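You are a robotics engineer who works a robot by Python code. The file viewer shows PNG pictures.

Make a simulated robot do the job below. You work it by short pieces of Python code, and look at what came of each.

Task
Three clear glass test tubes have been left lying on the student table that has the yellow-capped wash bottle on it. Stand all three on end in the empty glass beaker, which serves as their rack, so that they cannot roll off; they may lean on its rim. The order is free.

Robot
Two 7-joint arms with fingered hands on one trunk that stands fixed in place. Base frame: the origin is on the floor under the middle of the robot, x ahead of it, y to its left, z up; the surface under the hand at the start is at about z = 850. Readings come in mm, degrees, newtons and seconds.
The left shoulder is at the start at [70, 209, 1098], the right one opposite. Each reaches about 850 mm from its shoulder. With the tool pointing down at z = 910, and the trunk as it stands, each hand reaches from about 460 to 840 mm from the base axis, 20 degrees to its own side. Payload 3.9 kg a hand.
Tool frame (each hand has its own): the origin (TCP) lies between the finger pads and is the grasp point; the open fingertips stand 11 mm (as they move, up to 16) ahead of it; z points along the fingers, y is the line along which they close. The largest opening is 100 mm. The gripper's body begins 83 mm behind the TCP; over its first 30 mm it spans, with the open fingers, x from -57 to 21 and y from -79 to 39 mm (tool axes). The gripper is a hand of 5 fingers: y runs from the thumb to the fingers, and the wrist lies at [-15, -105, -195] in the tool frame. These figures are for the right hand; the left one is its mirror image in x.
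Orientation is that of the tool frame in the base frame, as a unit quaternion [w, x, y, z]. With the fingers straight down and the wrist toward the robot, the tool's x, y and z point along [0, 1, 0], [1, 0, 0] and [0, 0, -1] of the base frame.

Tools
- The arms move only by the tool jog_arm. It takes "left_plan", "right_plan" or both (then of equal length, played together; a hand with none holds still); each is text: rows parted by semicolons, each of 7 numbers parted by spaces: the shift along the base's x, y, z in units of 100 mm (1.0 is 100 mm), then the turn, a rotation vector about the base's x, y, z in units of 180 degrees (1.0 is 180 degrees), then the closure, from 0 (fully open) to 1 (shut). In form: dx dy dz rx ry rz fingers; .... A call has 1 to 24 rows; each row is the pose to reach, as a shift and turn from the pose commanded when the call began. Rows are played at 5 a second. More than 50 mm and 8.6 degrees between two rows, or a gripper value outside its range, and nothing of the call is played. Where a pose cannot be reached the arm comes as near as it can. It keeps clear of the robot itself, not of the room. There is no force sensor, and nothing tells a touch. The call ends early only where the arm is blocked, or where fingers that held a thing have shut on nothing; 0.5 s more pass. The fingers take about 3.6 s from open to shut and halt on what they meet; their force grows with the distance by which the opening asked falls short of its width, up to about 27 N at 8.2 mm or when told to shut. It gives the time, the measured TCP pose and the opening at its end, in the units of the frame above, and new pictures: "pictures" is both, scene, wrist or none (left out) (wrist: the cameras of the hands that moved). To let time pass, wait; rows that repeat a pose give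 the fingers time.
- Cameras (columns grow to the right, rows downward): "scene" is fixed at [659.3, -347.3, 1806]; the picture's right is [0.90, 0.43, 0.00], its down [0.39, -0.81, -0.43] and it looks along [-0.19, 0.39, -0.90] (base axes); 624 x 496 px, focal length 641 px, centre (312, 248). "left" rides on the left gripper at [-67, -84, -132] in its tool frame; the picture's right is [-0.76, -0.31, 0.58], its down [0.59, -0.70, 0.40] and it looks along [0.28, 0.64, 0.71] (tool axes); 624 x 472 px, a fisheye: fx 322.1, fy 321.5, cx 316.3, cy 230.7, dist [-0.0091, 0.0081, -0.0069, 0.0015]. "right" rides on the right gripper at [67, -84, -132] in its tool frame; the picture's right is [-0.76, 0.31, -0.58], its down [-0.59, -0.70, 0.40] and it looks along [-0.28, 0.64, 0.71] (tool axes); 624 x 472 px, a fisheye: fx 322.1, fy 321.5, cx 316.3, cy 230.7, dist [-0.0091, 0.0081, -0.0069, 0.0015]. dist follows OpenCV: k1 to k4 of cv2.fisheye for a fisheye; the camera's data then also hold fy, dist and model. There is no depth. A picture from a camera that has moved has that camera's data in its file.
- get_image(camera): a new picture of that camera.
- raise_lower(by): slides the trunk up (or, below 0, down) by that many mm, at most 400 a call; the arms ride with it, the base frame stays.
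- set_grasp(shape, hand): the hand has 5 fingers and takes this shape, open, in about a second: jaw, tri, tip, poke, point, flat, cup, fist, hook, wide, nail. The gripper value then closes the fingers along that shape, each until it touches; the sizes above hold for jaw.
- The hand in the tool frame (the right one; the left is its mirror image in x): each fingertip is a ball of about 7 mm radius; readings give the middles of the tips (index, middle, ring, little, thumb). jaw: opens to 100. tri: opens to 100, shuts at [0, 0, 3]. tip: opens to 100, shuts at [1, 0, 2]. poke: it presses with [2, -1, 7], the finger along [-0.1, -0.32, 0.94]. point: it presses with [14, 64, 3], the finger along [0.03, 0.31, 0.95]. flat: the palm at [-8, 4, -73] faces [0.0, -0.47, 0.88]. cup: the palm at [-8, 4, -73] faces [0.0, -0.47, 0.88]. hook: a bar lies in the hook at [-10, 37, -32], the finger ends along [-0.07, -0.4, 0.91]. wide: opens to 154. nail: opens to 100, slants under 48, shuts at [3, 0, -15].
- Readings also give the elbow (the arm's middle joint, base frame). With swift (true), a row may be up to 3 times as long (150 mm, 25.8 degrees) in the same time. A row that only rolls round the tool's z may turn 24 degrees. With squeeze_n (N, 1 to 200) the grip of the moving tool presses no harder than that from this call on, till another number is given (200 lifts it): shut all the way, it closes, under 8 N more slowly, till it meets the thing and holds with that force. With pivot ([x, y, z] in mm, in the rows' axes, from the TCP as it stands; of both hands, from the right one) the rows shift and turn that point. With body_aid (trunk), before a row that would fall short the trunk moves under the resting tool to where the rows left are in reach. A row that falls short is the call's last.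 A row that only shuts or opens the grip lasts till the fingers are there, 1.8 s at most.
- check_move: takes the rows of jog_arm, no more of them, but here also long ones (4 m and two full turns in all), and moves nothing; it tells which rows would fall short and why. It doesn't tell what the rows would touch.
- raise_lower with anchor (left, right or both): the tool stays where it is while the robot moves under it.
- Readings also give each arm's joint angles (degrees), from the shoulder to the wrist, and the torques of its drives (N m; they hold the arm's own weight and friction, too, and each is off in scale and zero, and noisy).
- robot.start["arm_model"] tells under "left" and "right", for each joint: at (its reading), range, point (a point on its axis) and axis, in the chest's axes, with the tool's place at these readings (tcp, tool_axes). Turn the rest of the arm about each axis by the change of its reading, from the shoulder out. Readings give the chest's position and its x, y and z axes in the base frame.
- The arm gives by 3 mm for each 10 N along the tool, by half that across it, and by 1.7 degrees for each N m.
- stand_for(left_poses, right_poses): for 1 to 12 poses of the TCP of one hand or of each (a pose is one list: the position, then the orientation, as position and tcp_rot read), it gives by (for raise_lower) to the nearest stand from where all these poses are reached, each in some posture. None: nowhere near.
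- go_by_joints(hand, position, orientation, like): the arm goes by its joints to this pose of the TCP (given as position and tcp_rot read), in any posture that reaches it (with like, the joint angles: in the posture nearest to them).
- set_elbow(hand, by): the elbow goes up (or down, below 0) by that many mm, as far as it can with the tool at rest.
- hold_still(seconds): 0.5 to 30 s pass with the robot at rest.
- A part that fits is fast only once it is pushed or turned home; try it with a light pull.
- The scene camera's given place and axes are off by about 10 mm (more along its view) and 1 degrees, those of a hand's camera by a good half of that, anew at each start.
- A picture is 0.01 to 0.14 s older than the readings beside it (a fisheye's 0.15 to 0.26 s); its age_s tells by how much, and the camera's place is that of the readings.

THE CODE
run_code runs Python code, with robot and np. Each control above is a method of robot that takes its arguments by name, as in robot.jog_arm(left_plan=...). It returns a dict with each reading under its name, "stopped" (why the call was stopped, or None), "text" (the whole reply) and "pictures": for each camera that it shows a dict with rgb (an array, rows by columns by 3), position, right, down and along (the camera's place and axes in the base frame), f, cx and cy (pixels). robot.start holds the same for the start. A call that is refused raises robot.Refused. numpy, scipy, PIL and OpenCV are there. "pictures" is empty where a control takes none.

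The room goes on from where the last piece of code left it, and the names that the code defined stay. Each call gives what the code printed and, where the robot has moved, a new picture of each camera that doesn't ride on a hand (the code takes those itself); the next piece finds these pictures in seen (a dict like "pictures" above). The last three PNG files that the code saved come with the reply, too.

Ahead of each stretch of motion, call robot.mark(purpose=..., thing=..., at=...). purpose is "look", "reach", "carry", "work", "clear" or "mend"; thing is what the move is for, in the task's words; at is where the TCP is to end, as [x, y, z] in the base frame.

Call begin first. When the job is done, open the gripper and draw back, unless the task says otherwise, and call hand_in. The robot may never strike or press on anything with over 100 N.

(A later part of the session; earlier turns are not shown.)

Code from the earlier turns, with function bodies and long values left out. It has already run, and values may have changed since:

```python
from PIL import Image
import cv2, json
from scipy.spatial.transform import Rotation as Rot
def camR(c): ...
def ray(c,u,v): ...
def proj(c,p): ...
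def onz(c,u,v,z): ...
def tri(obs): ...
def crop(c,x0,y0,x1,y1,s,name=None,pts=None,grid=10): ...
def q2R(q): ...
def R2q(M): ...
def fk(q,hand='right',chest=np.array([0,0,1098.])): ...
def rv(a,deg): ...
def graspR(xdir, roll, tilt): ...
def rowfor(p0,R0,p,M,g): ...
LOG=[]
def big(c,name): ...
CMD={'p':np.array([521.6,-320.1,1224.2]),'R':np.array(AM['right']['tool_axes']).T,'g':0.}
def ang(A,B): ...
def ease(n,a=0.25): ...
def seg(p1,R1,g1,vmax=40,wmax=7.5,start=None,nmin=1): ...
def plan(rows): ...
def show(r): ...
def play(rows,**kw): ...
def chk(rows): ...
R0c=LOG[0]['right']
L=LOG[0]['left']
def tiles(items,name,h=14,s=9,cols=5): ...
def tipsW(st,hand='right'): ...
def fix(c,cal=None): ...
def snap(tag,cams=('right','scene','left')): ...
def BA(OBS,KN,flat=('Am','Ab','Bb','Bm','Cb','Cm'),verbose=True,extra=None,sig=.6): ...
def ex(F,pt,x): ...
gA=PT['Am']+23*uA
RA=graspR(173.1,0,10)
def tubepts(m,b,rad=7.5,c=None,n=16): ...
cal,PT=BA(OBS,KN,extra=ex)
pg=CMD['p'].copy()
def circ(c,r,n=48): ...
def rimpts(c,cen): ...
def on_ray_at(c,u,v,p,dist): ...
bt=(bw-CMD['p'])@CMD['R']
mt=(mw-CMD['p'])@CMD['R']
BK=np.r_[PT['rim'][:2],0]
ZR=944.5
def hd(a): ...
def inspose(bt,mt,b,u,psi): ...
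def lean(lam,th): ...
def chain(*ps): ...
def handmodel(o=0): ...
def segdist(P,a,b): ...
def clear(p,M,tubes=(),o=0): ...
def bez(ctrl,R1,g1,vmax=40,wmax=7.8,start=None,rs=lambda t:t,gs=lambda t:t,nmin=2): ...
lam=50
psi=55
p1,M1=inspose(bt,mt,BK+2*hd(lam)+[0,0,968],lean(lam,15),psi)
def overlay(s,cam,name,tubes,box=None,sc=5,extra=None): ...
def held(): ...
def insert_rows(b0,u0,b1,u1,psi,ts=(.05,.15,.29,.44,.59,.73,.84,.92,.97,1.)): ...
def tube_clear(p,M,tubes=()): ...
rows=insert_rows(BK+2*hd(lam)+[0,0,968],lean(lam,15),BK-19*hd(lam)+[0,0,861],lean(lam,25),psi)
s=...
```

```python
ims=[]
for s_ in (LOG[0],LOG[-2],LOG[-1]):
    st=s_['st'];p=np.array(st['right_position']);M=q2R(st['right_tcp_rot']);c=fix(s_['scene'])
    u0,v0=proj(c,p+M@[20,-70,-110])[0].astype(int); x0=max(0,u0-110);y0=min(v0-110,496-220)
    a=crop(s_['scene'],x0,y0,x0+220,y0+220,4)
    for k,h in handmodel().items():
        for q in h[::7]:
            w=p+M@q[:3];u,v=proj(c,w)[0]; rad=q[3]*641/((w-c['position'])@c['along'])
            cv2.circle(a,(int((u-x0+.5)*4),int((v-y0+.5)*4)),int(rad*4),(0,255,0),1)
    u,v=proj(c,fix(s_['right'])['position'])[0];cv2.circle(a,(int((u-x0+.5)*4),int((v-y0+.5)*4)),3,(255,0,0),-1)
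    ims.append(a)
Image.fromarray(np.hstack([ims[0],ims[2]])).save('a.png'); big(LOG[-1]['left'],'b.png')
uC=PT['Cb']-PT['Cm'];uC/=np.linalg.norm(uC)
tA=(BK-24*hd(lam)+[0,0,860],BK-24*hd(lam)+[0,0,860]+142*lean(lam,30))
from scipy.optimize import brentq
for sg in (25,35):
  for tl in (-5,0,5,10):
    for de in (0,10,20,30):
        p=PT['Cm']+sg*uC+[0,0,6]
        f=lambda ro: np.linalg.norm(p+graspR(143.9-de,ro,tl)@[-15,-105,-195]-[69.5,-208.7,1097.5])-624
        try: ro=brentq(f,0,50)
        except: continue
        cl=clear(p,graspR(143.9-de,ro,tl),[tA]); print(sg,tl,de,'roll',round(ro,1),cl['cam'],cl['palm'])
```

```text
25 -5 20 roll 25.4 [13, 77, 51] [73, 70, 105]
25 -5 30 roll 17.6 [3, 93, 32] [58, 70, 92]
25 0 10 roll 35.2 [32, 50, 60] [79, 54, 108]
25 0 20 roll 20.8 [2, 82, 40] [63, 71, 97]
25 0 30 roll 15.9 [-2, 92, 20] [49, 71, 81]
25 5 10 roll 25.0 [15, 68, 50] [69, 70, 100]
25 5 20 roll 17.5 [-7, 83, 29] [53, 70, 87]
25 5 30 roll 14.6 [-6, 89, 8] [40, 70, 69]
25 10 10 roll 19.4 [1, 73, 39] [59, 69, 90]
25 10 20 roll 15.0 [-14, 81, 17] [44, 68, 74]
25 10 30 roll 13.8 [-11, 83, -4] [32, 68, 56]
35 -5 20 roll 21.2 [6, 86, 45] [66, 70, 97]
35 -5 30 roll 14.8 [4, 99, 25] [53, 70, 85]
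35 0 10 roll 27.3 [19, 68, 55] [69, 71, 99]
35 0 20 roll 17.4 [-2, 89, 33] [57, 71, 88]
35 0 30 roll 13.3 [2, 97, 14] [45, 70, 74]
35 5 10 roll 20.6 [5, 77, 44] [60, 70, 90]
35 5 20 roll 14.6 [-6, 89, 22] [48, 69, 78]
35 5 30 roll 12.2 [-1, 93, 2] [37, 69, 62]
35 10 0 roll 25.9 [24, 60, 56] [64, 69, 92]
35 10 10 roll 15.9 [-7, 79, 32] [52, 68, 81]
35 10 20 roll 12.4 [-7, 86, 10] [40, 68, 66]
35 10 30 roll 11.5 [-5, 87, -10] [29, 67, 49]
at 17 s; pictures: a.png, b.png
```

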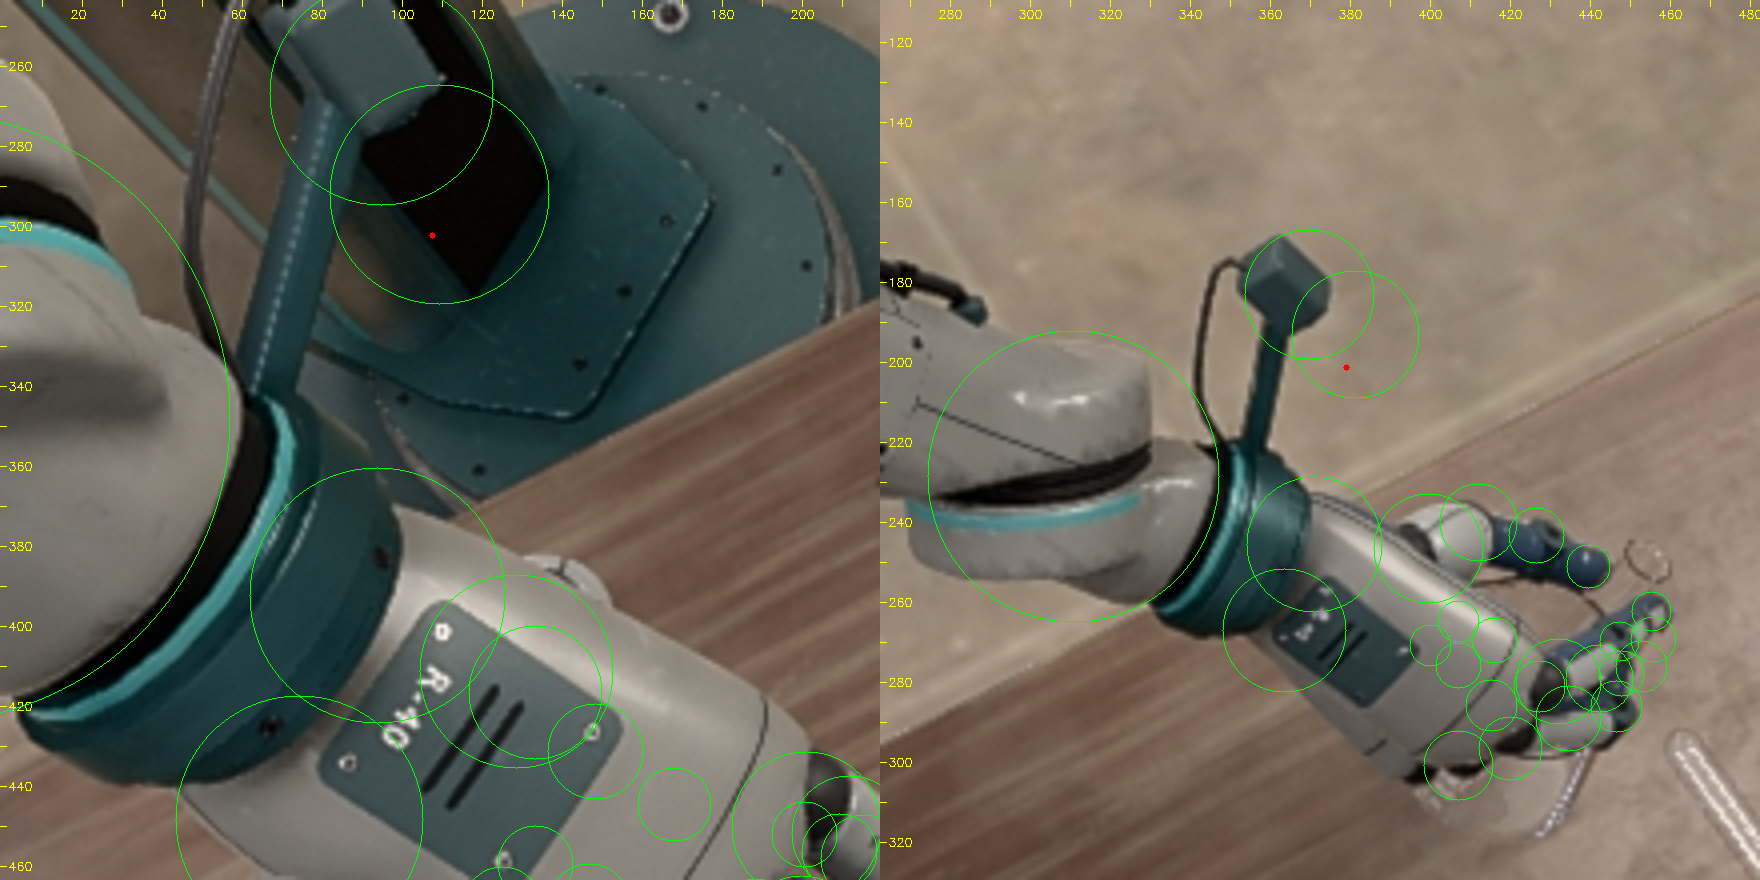

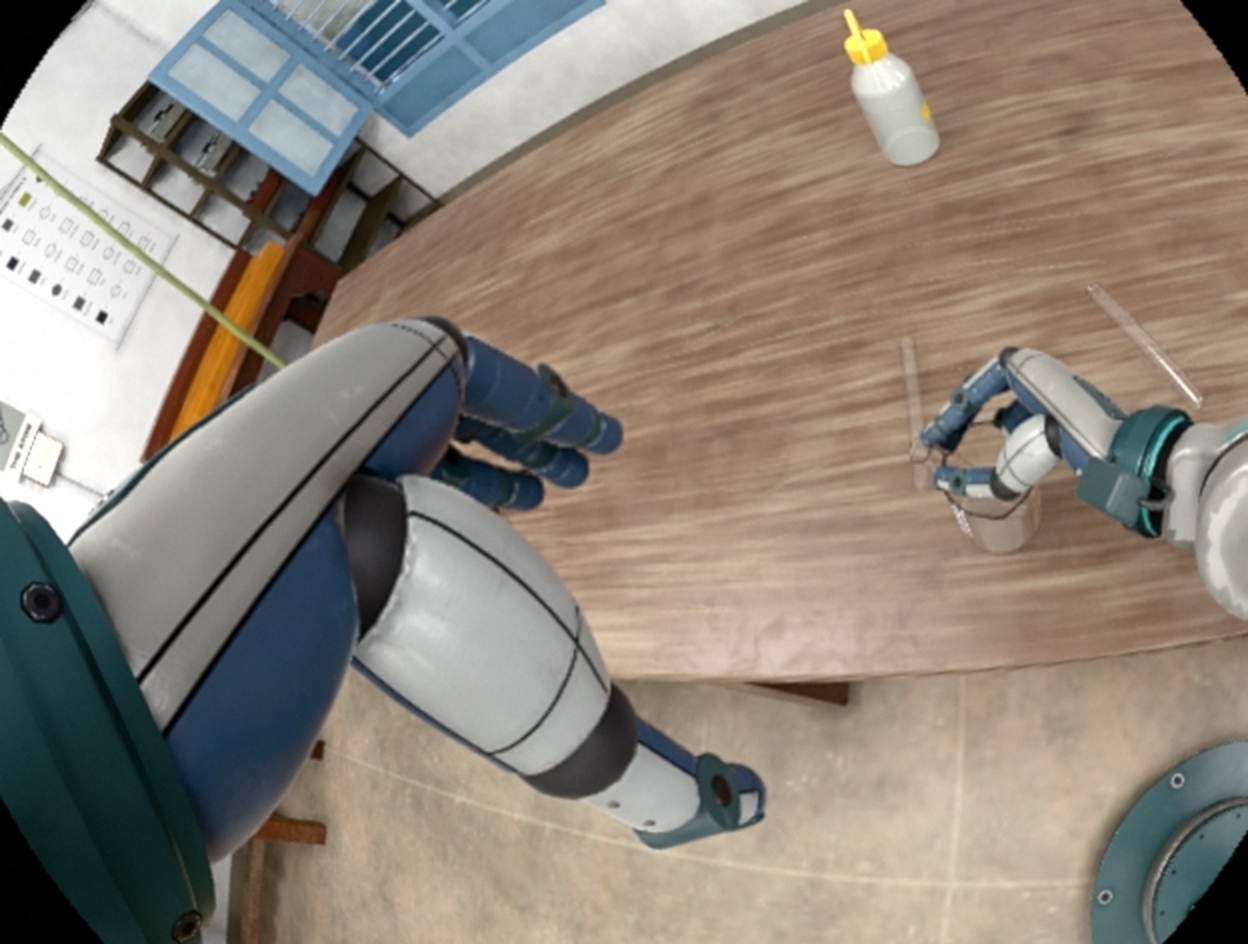

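```python
s_=LOG[-1]
w,res=tri([(fix(s_['scene']),362.5,180.5),(fix(s_['left']),554.7,243.7)]); camb=(w-CMD['p'])@CMD['R']; print(camb,res)
_hm=handmodel
def handmodel(o=0):
    h=_hm(o); h['cam']=np.array([[*camb,21]]+chain((*camb,7),(15,-80,-150,7))); return h
for dz in (0,-50):
 for sg in (28,35):
  for tl in (0,5,10,15):
    for de in (0,5,10,15,20):
        p=PT['Cm']+sg*uC+[0,0,6]
        f=lambda ro: np.linalg.norm(p+graspR(143.9-de,ro,tl)@[-15,-105,-195]-[69.5,-208.7,1097.5+dz])-624
        try: ro=brentq(f,0,26)
        except: continue
        cl=clear(p,graspR(143.9-de,ro,tl),[tA]); print(dz,sg,tl,de,'roll',round(ro,1),cl['cam'],cl['palm'])
```

```text
[  71.72  -95.66 -152.07] [0.5, 0.5]
0 28 0 15 roll 24.1 [21, 93, 63] [69, 71, 100]
0 28 0 20 roll 19.7 [15, 104, 51] [61, 71, 94]
0 28 5 10 roll 23.6 [21, 88, 63] [66, 70, 97]
0 28 5 15 roll 19.3 [11, 99, 51] [59, 70, 91]
0 28 5 20 roll 16.6 [11, 105, 38] [52, 70, 84]
0 28 10 5 roll 22.6 [22, 84, 64] [64, 69, 93]
0 28 10 10 roll 18.3 [9, 94, 51] [56, 69, 87]
0 28 10 15 roll 15.7 [5, 100, 38] [49, 68, 81]
0 28 10 20 roll 14.2 [10, 103, 26] [43, 68, 72]
0 28 15 0 roll 21.0 [24, 79, 64] [61, 67, 90]
0 28 15 5 roll 16.7 [8, 89, 51] [54, 67, 83]
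0 28 15 10 roll 14.3 [1, 94, 39] [47, 66, 77]
0 28 15 15 roll 12.9 [3, 97, 26] [40, 66, 68]
0 28 15 20 roll 12.3 [12, 99, 15] [34, 66, 59]
0 35 0 15 roll 21.1 [19, 101, 60] [63, 71, 94]
0 35 0 20 roll 17.4 [17, 110, 48] [57, 71, 88]
0 35 5 10 roll 20.6 [18, 96, 60] [60, 70, 90]
0 35 5 15 roll 16.9 [12, 105, 48] [54, 70, 84]
0 35 5 20 roll 14.6 [15, 110, 36] [48, 69, 78]
0 35 10 0 roll 25.9 [35, 75, 73] [64, 69, 92]
0 35 10 5 roll 19.5 [17, 91, 60] [57, 69, 86]
0 35 10 10 roll 15.9 [9, 99, 48] [52, 68, 81]
0 35 10 15 roll 13.7 [9, 104, 36] [45, 68, 74]
0 35 10 20 roll 12.4 [16, 107, 24] [40, 68, 66]
0 35 15 0 roll 17.7 [18, 87, 61] [54, 67, 82]
0 35 15 5 roll 14.3 [7, 94, 48] [49, 66, 76]
0 35 15 10 roll 12.2 [4, 99, 36] [43, 66, 70]
0 35 15 15 roll 11.1 [9, 101, 25] [37, 65, 62]
0 35 15 20 roll 10.6 [17, 102, 14] [32, 65, 53]
-50 28 0 15 roll 21.0 [22, 101, 63] [70, 71, 100]
-50 28 0 20 roll 17.6 [18, 109, 51] [62, 71, 95]
-50 28 5 5 roll 25.8 [35, 83, 76] [74, 70, 103]
-50 28 5 10 roll 20.5 [21, 96, 63] [67, 70, 97]
-50 28 5 15 roll 17.2 [14, 104, 50] [60, 70, 91]
-50 28 5 20 roll 15.0 [14, 109, 38] [53, 70, 84]
-50 28 10 0 roll 24.9 [38, 78, 76] [71, 69, 99]
-50 28 10 5 roll 19.5 [20, 91, 63] [64, 69, 93]
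-50 28 10 10 roll 16.2 [11, 99, 50] [57, 68, 87]
-50 28 10 15 roll 14.1 [9, 103, 38] [51, 68, 81]
-50 28 10 20 roll 12.8 [13, 106, 26] [44, 68, 72]
-50 28 15 0 roll 17.9 [21, 86, 64] [61, 67, 89]
-50 28 15 5 roll 14.7 [9, 93, 50] [55, 66, 83]
-50 28 15 10 roll 12.7 [3, 98, 38] [48, 66, 77]
-50 28 15 15 roll 11.5 [7, 100, 26] [42, 66, 68]
-50 28 15 20 roll 11.0 [15, 101, 14] [36, 65, 59]
-50 35 0 10 roll 23.2 [30, 96, 72] [70, 71, 99]
-50 35 0 15 roll 18.7 [21, 107, 60] [65, 71, 94]
-50 35 0 20 roll 15.7 [20, 114, 48] [58, 71, 88]
-50 35 5 5 roll 22.6 [30, 91, 72] [67, 70, 96]
-50 35 5 10 roll 18.1 [19, 102, 60] [61, 70, 90]
-50 35 5 15 roll 15.2 [15, 109, 47] [56, 70, 85]
-50 35 5 20 roll 13.2 [18, 113, 35] [50, 69, 79]
-50 35 10 0 roll 21.5 [31, 86, 73] [64, 69, 92]
-50 35 10 5 roll 17.0 [17, 97, 60] [58, 69, 86]
-50 35 10 10 roll 14.2 [11, 103, 47] [53, 68, 81]
-50 35 10 15 roll 12.3 [12, 107, 35] [47, 68, 74]
-50 35 10 20 roll 11.2 [19, 110, 24] [41, 67, 66]
-50 35 15 0 roll 15.3 [17, 92, 60] [55, 66, 82]
-50 35 15 5 roll 12.6 [8, 98, 47] [50, 66, 76]
-50 35 15 10 roll 10.9 [6, 101, 36] [44, 65, 70]
-50 35 15 15 roll 9.9 [12, 103, 24] [38, 65, 62]
-50 35 15 20 roll 9.5 [20, 104, 14] [33, 65, 53]
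at 17 s; pictures: none, as the robot has not moved
```

```python
RC=graspR(143.9-12,20,5); gC=PT['Cm']+33*uC+[0,0,6]
print(gC,np.linalg.norm(gC+RC@[-15,-105,-195]-[69.5,-208.7,1097.5]),clear(gC,RC,[tA]))
pin,Rin=CMD['p'].copy(),CMD['R'].copy()
rel=[(pin,Rin,.72)]
back=-Rin[:,2]
rel+=[(pin+back*d+[0,0,d*.25],Rin,.72) for d in (6,18,34)]
st_=rel[-1]
sweep=bez([st_[0]+back*30+[20,-20,25],gC+[-10,-15,150],gC+[0,0,35]],RC,.66,start=st_)
rows=rel+sweep; print(len(rows))
for p,M,g in rows:
    cl=np.array(list(clear(p,M,[tA],o=8).values())); print(p.round(0),cl.min(0),round(np.linalg.norm(p+M@[-15,-105,-195]-[69.5,-208.7,1097.5])))
print(chk(rows+[(gC,RC,.7)]))
```

```text
[800.7   16.17 864.95] 623.3495694167958 {'index': [102, 8, 116], 'middle': [118, 9, 133], 'ring': [112, 38, 138], 'little': [119, 47, 144], 'thumb': [65, -1, 91], 'palm': [60, 70, 90], 'cam': [14, 97, 56]}
17
[662.  69. 972.] [  7 101   4] 456
[659.  65. 977.] [ 11 106   8] 452
[654.  56. 987.] [ 22 115  18] 443
[ 646.   45. 1000.] [ 39 128  34] 432
[ 648.   41. 1004.] [ 44 135  39] 432
[ 653.   33. 1011.] [ 51 145  46] 435
[ 663.   26. 1017.] [ 60 153  48] 445
[ 678.   19. 1019.] [ 59 153  50] 460
[ 694.   15. 1017.] [ 56 151  52] 479
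[ 713.   11. 1013.] [ 54 145  58] 500
[ 732.    9. 1004.] [ 53 136  65] 523
[750.   8. 992.] [ 54 123  74] 545
[767.   8. 977.] [ 60 107  83] 567
[782.  10. 958.] [66 88 91] 587
[793.  12. 935.] [69 65 92] 604
[799.  15. 913.] [56 44 79] 615
[801.  16. 900.] [43 31 72] 620
True
at 17 s; pictures: scene
```

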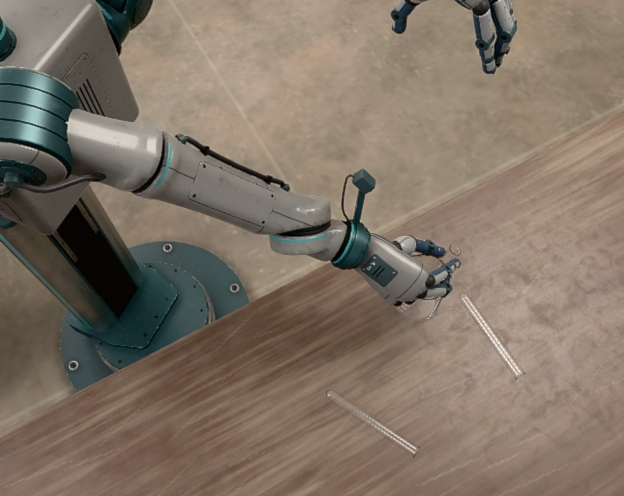

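```python
robot.mark(purpose='clear',thing='first test tube',at=[float(v) for v in rel[-1][0]])
r=play(rel); s=snap('A_rel'); big(s['right'],'a.png'); overlay(s,'left','b.png',[tA],sc=7);overlay(s,'scene','c.png',[tA],sc=7);
```

```text
t 19.1 stopped None pos [647.0, 46.0, 1000.8] err [0.57 0.58 0.85] roterr [0.16 0.07 0.21]
  right_grip_width 25.4
  right_fingertips [[8.8, 20.9, 3.6], [-9.6, 20.8, 3.4], [-24.1, -16.9, -41.1], [-33.1, -16.0, -49.6], [0.4, -21.4, 3.1]]
  right_joint angles [147.8, -7.5, 23.4, 104.4, 24.6, 26.9, 30.9]
  right_joint torques [11.71, 3.24, 2.63, -7.26, -0.46, 0.78, -0.14]
  right_elbow [243.6, -155.4, 1325.3]
  chest position [-0.3, 1.3, 1097.5]
at 19 s; pictures: scene, a.png, b.png, c.png
```

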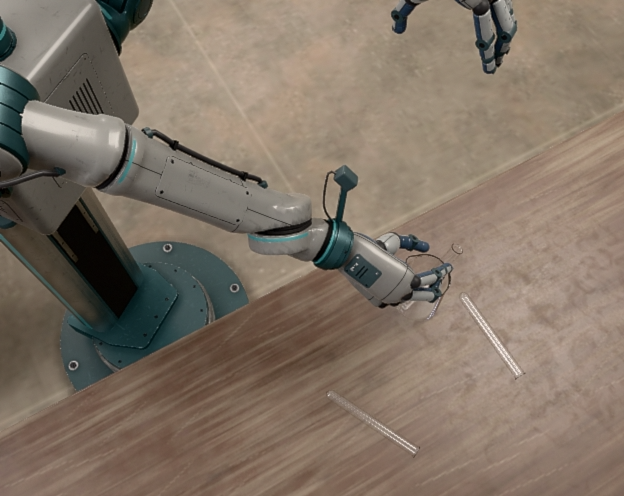

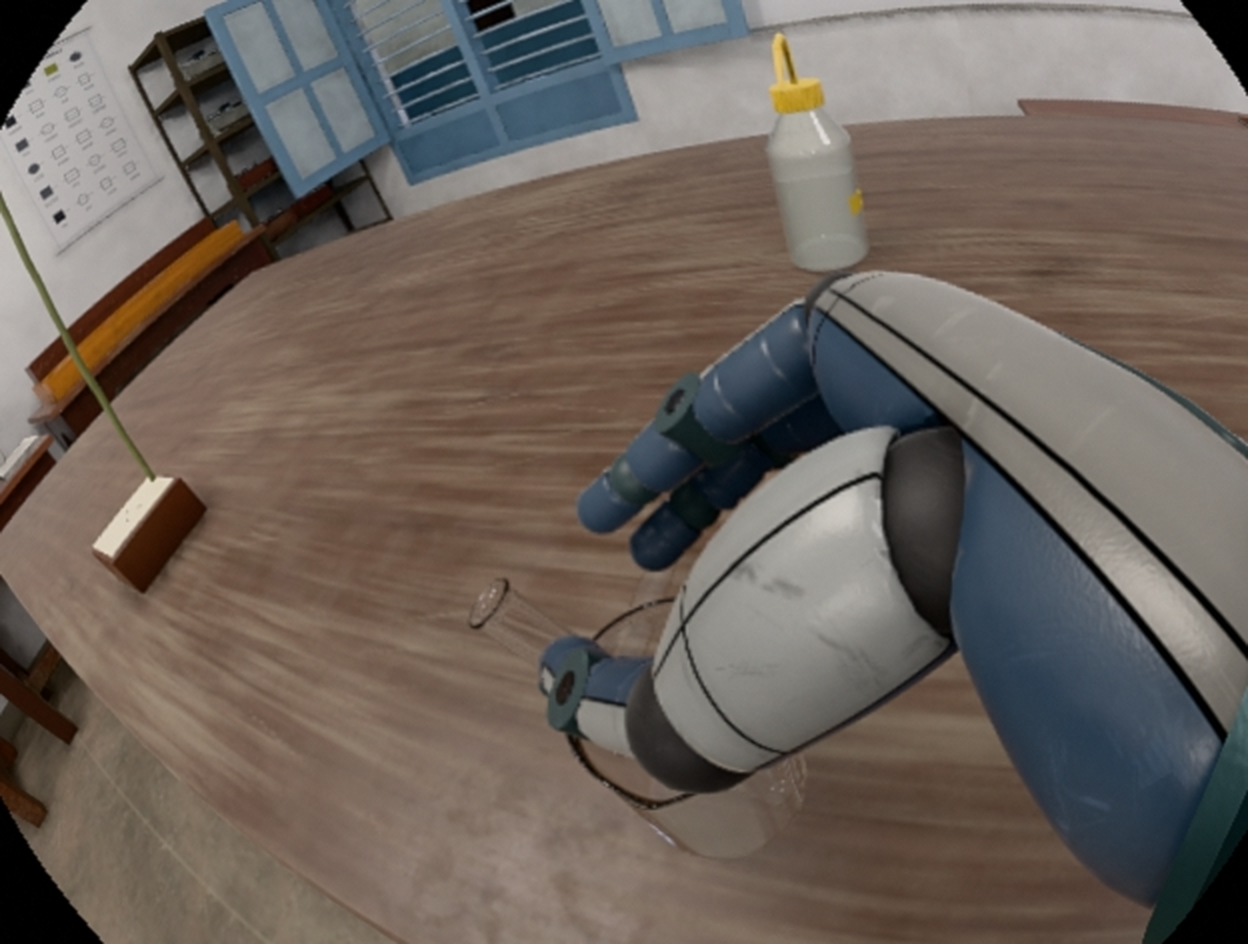

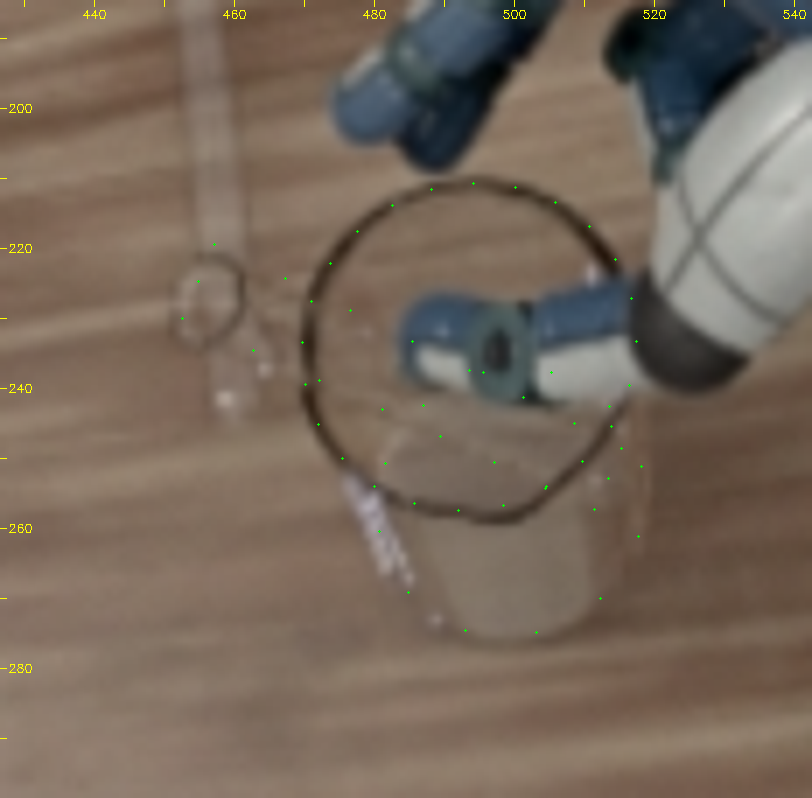

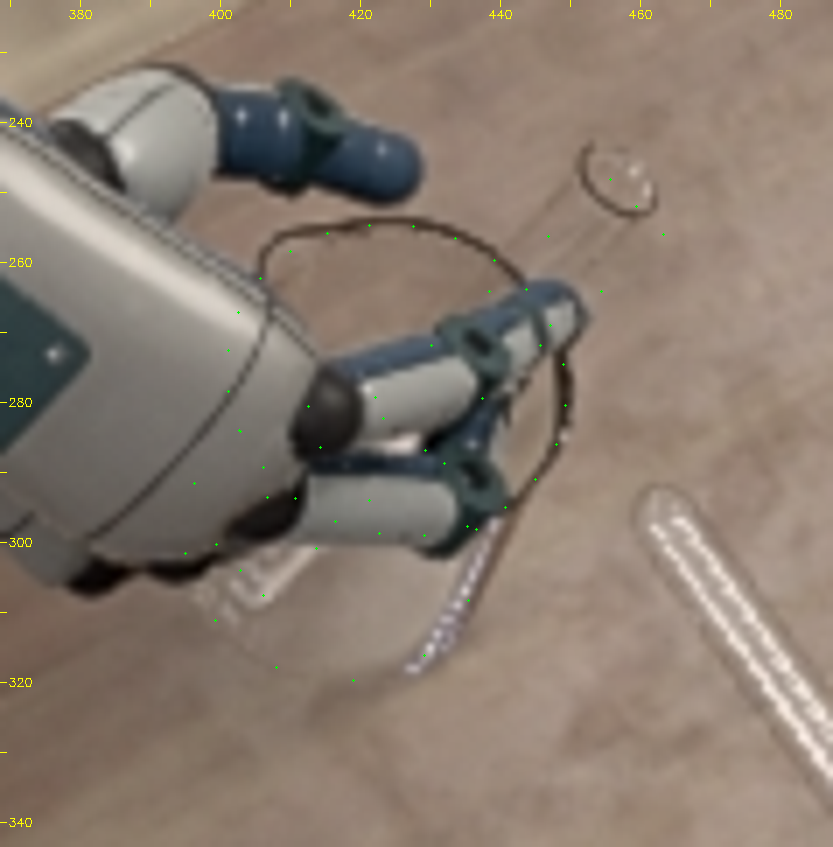

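```python
mA,res=tri([(fix(s['scene']),456.7,248),(fix(s['left']),456.2,227.4),(fix(s['right']),244.5,301.3)]); print(mA,res,np.degrees(np.arctan2(*(mA-BK)[1::-1])))
robot.mark(purpose='reach',thing='far test tube',at=[float(v) for v in gC])
r=play(sweep); s=snap('C_pre'); R5=s['right']; big(R5,'a.png'); big(s['left'],'c.png')
c=fix(R5); crop(R5,40,120,400,400,4,'b.png',pts=proj(c,np.vstack([tubepts(PT['Cm'],PT['Cb'],7.5,c),PT['Cm'],PT['Cb'],tipsW(r)])));
```

```text
[672.27  84.03 987.27] [0.9, 1.1, 1.7] 56.32520627608976
t 22.0 stopped None pos [799.4, 16.2, 899.1] err [-1.3   0.03 -0.85] roterr [ 0.22 -0.02  0.26]
  right_grip_width 30.9
  right_fingertips [[8.6, 24.0, 4.2], [-9.4, 23.6, 4.3], [-24.1, -16.9, -41.1], [-33.1, -16.0, -49.6], [-0.7, -25.3, 3.3]]
  right_joint angles [93.6, 3.9, 60.0, 31.4, -26.2, -28.4, -32.5]
  right_joint torques [19.2, 0.21, 6.1, -4.05, -0.06, 0.98, -0.05]
  right_elbow [360.2, -202.4, 1104.7]
  chest position [-0.4, 1.3, 1097.5]
at 22 s; pictures: scene, a.png, c.png, b.png
```

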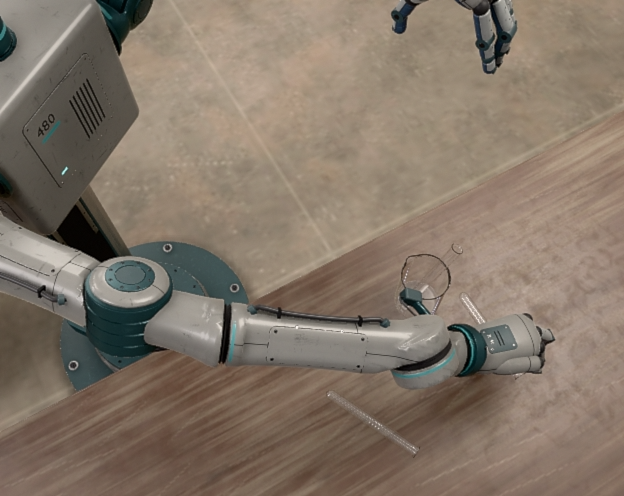

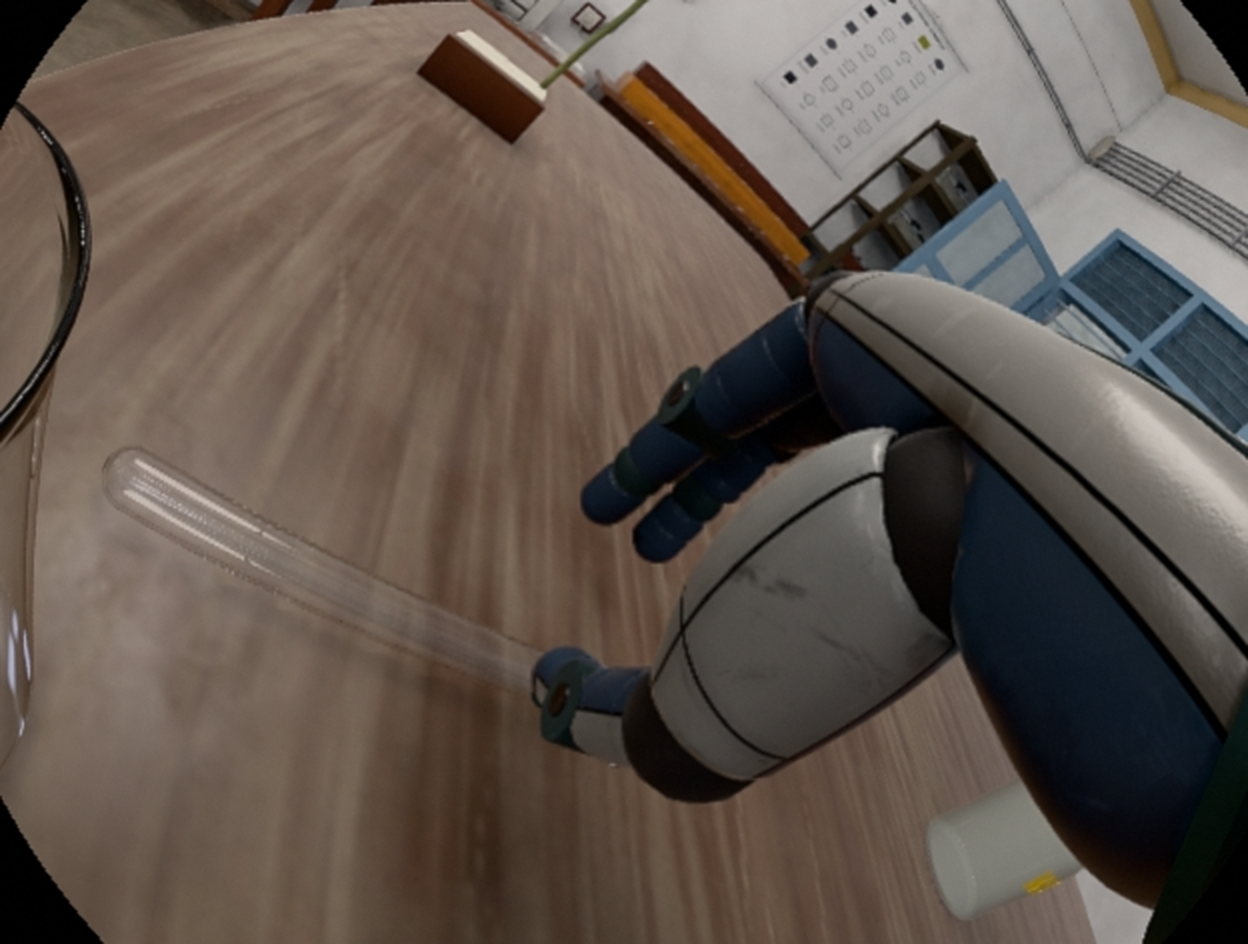

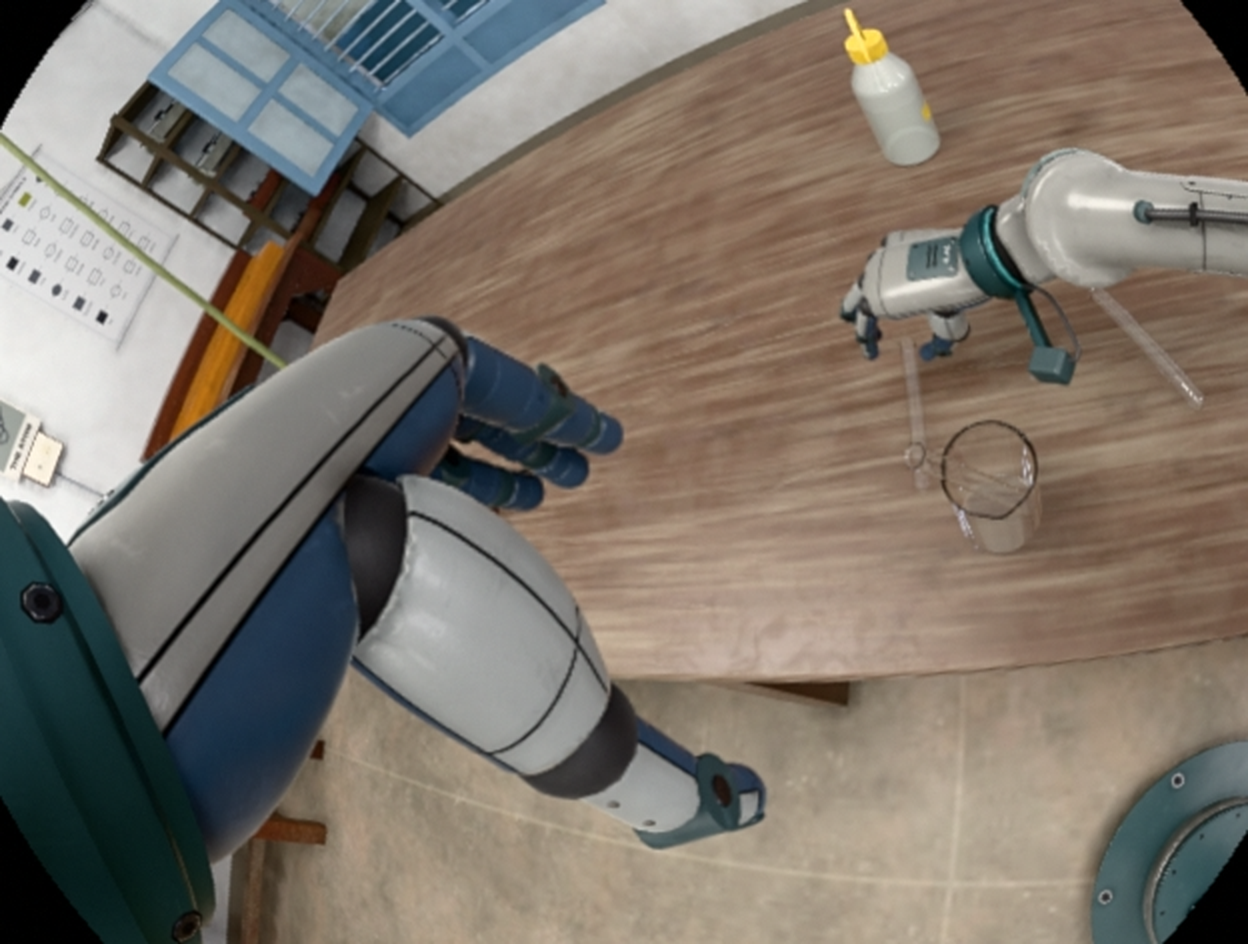

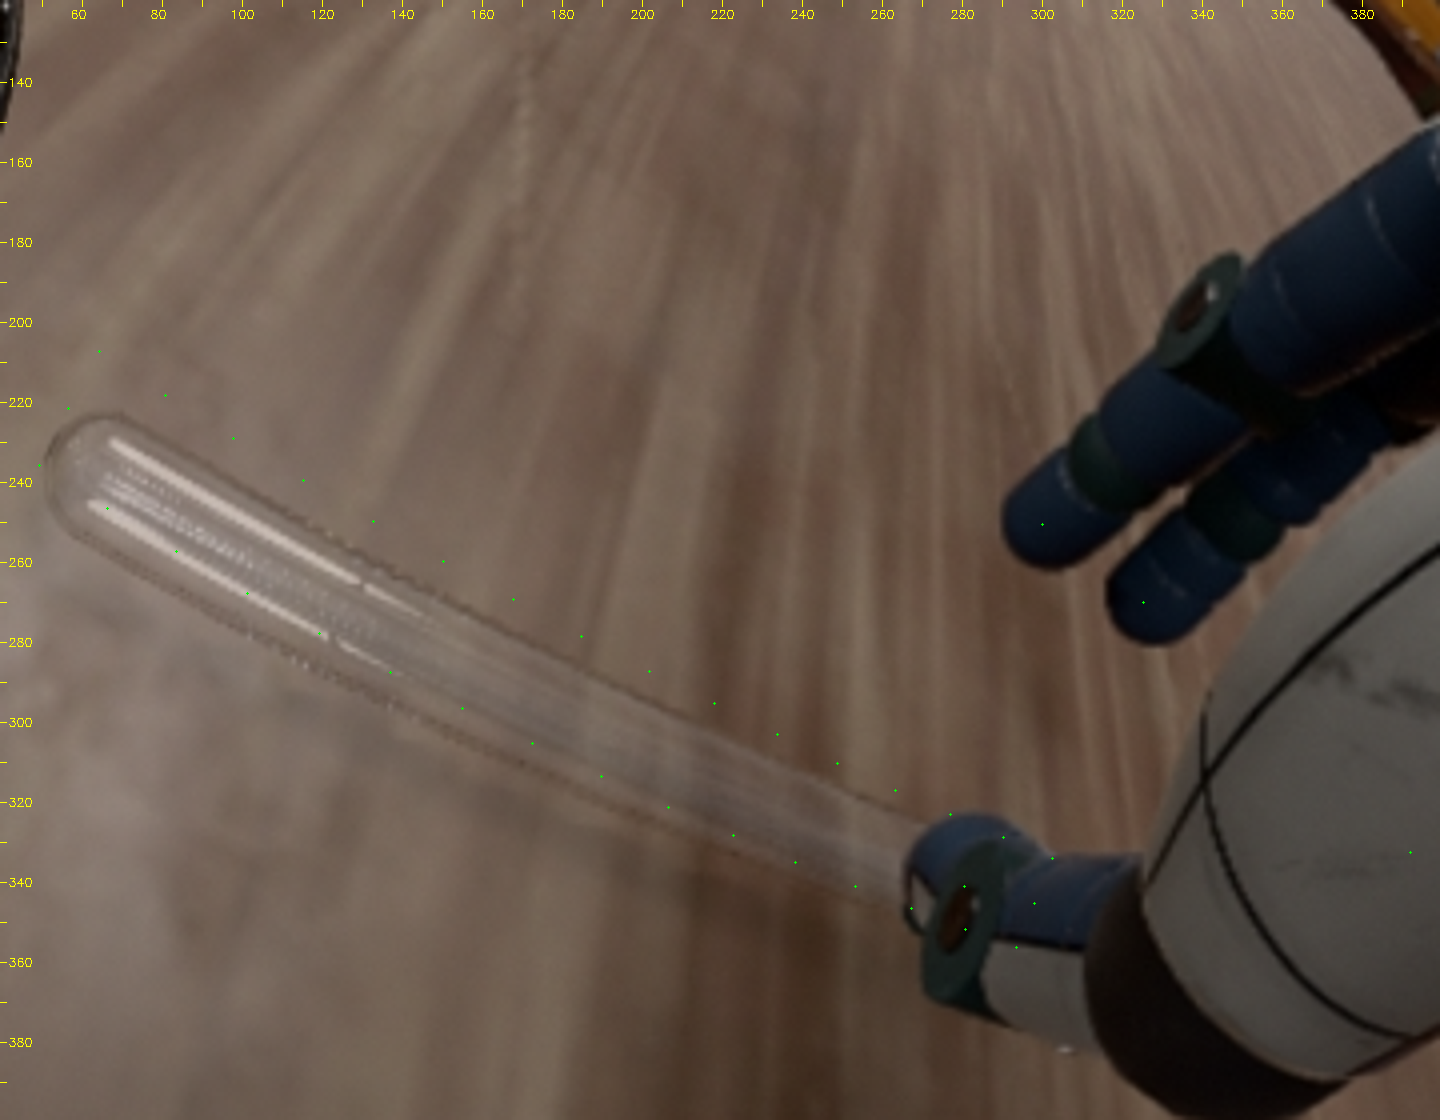

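```python
cmds=[(np.array([521.6,-320.1,1224.2]),q2R([0,.7396,.6730,0])),(np.array([437,-162,950.]),graspR(172,0,12)),(np.array([gA[0]+.3,gA[1]-1.2,884]),RA),(pg,RA),(pg+[0,0,30],RA),(p1,M1),(pin,Rin),rel[-1][:2],sweep[-1][:2]]
for s_,(p,M) in zip(LOG,cmds):
    s_['cmd']=(p,M); st=s_['st'];c=s_['right'];Mr=q2R(st['right_tcp_rot'])
    pf,Mf,_=fk(st['right_joint angles'],chest=np.array(st['chest position']))
    print(s_['tag'],'cam in cmd',(c['position']-p)@M,'in read',(c['position']-np.array(st['right_position']))@Mr,'read-cmd',np.array(st['right_position'])-p,'fk-cmd',pf-p, 'rot',np.degrees(Rot.from_matrix((M.T@camR(c))@(cmds[0][1].T@camR(LOG[0]['right'])).T).as_rotvec()), s_['left']['position'])
sp=LOG[-1];so=LOG[5];sr=LOG[7]
tiles([('Cb',R5,66.5,238.8),('Cb L',sp['left'],460,241.5),('Cb S',sp['scene'],463.2,296.3),('Cm L',sp['left'],453.3,172),('Cm S',sp['scene'],519.7,375.7),('th L',sp['left'],463.5,176),('ix L',sp['left'],435.5,175),('Am L',sp['left'],456.2,227.4),('Am S',sp['scene'],456.7,248),('Am R',sr['right'],244.5,301.3),
('m L',so['left'],437.5,177.2),('m S',so['scene'],472,210),('m R',so['right'],269,269.8),('b L',so['left'],491,223),('b R',so['right'],413,386.3),('Cm R0',R0c,109.6,117.2),('Cb R0',R0c,40.5,133),('Bm L',L,546.5,144),('Ab S',sp['scene'],404,311),('Ab L',sp['left'],513,252)],'a.png',h=18,s=7)
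```

```text
start_tri cam in cmd [  66.72  -85.86 -131.4 ] in read [  66.67  -85.89 -131.3 ] read-cmd [0.  0.  0.1] fk-cmd [-0.67  1.4  -0.23] rot [0. 0. 0.] [ 479.9  129.5 1361.7]
A_pre cam in cmd [  67.19  -83.75 -130.93] in read [  65.95  -86.   -131.78] read-cmd [-0.6  2.5 -0.9] fk-cmd [-0.35  1.36 -0.31] rot [ 0.06 -0.18 -0.11] [ 480.   129.4 1361.7]
A_low cam in cmd [  69.24  -85.49 -130.81] in read [  68.46  -86.38 -132.  ] read-cmd [ 0.18  1.05 -0.7 ] fk-cmd [-0.7   0.44 -0.66] rot [-0.14 -0.17  0.12] [ 480.   129.5 1361.7]
A_grip cam in cmd [  68.16  -84.23 -131.94] in read [  67.48  -85.7  -130.3 ] read-cmd [-0.6  1.2  1.4] fk-cmd [-0.6   1.39  0.79] rot [0.17 0.07 0.28] [ 480.   129.5 1361.7]
A_lift cam in cmd [  68.96  -83.64 -133.  ] in read [  67.92  -84.39 -132.21] read-cmd [-0.9  0.5  0.5] fk-cmd [-1.61  0.44  0.54] rot [0.16 0.13 0.17] [ 480.   129.5 1361.7]
A_over cam in cmd [  67.07  -84.16 -131.27] in read [  67.5   -84.17 -131.55] read-cmd [ 0.47 -0.1  -0.11] fk-cmd [ 0.11  1.45 -0.92] rot [-0.05  0.11 -0.11] [ 480.   129.5 1361.7]
A_in cam in cmd [  65.47  -83.8  -132.16] in read [  65.73  -83.54 -133.87] read-cmd [ 0.23  1.88 -1.33] fk-cmd [-0.16  1.57 -0.26] rot [0.29 0.17 0.01] [ 479.9  129.5 1361.7]
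A_rel cam in cmd [  68.22  -83.48 -132.18] in read [  67.26  -84.23 -131.88] read-cmd [0.57 0.58 0.85] fk-cmd [-0.26  2.    0.13] rot [0.22 0.17 0.04] [ 480.2  129.7 1361.6]
C_pre cam in cmd [  66.04  -86.72 -131.74] in read [  65.91  -84.91 -132.14] read-cmd [-1.3   0.03 -0.85] fk-cmd [-1.92  1.26 -2.23] rot [-0.12  0.18 -0.1 ] [ 480.1  129.5 1361.6]
at 22 s; pictures: a.png
```

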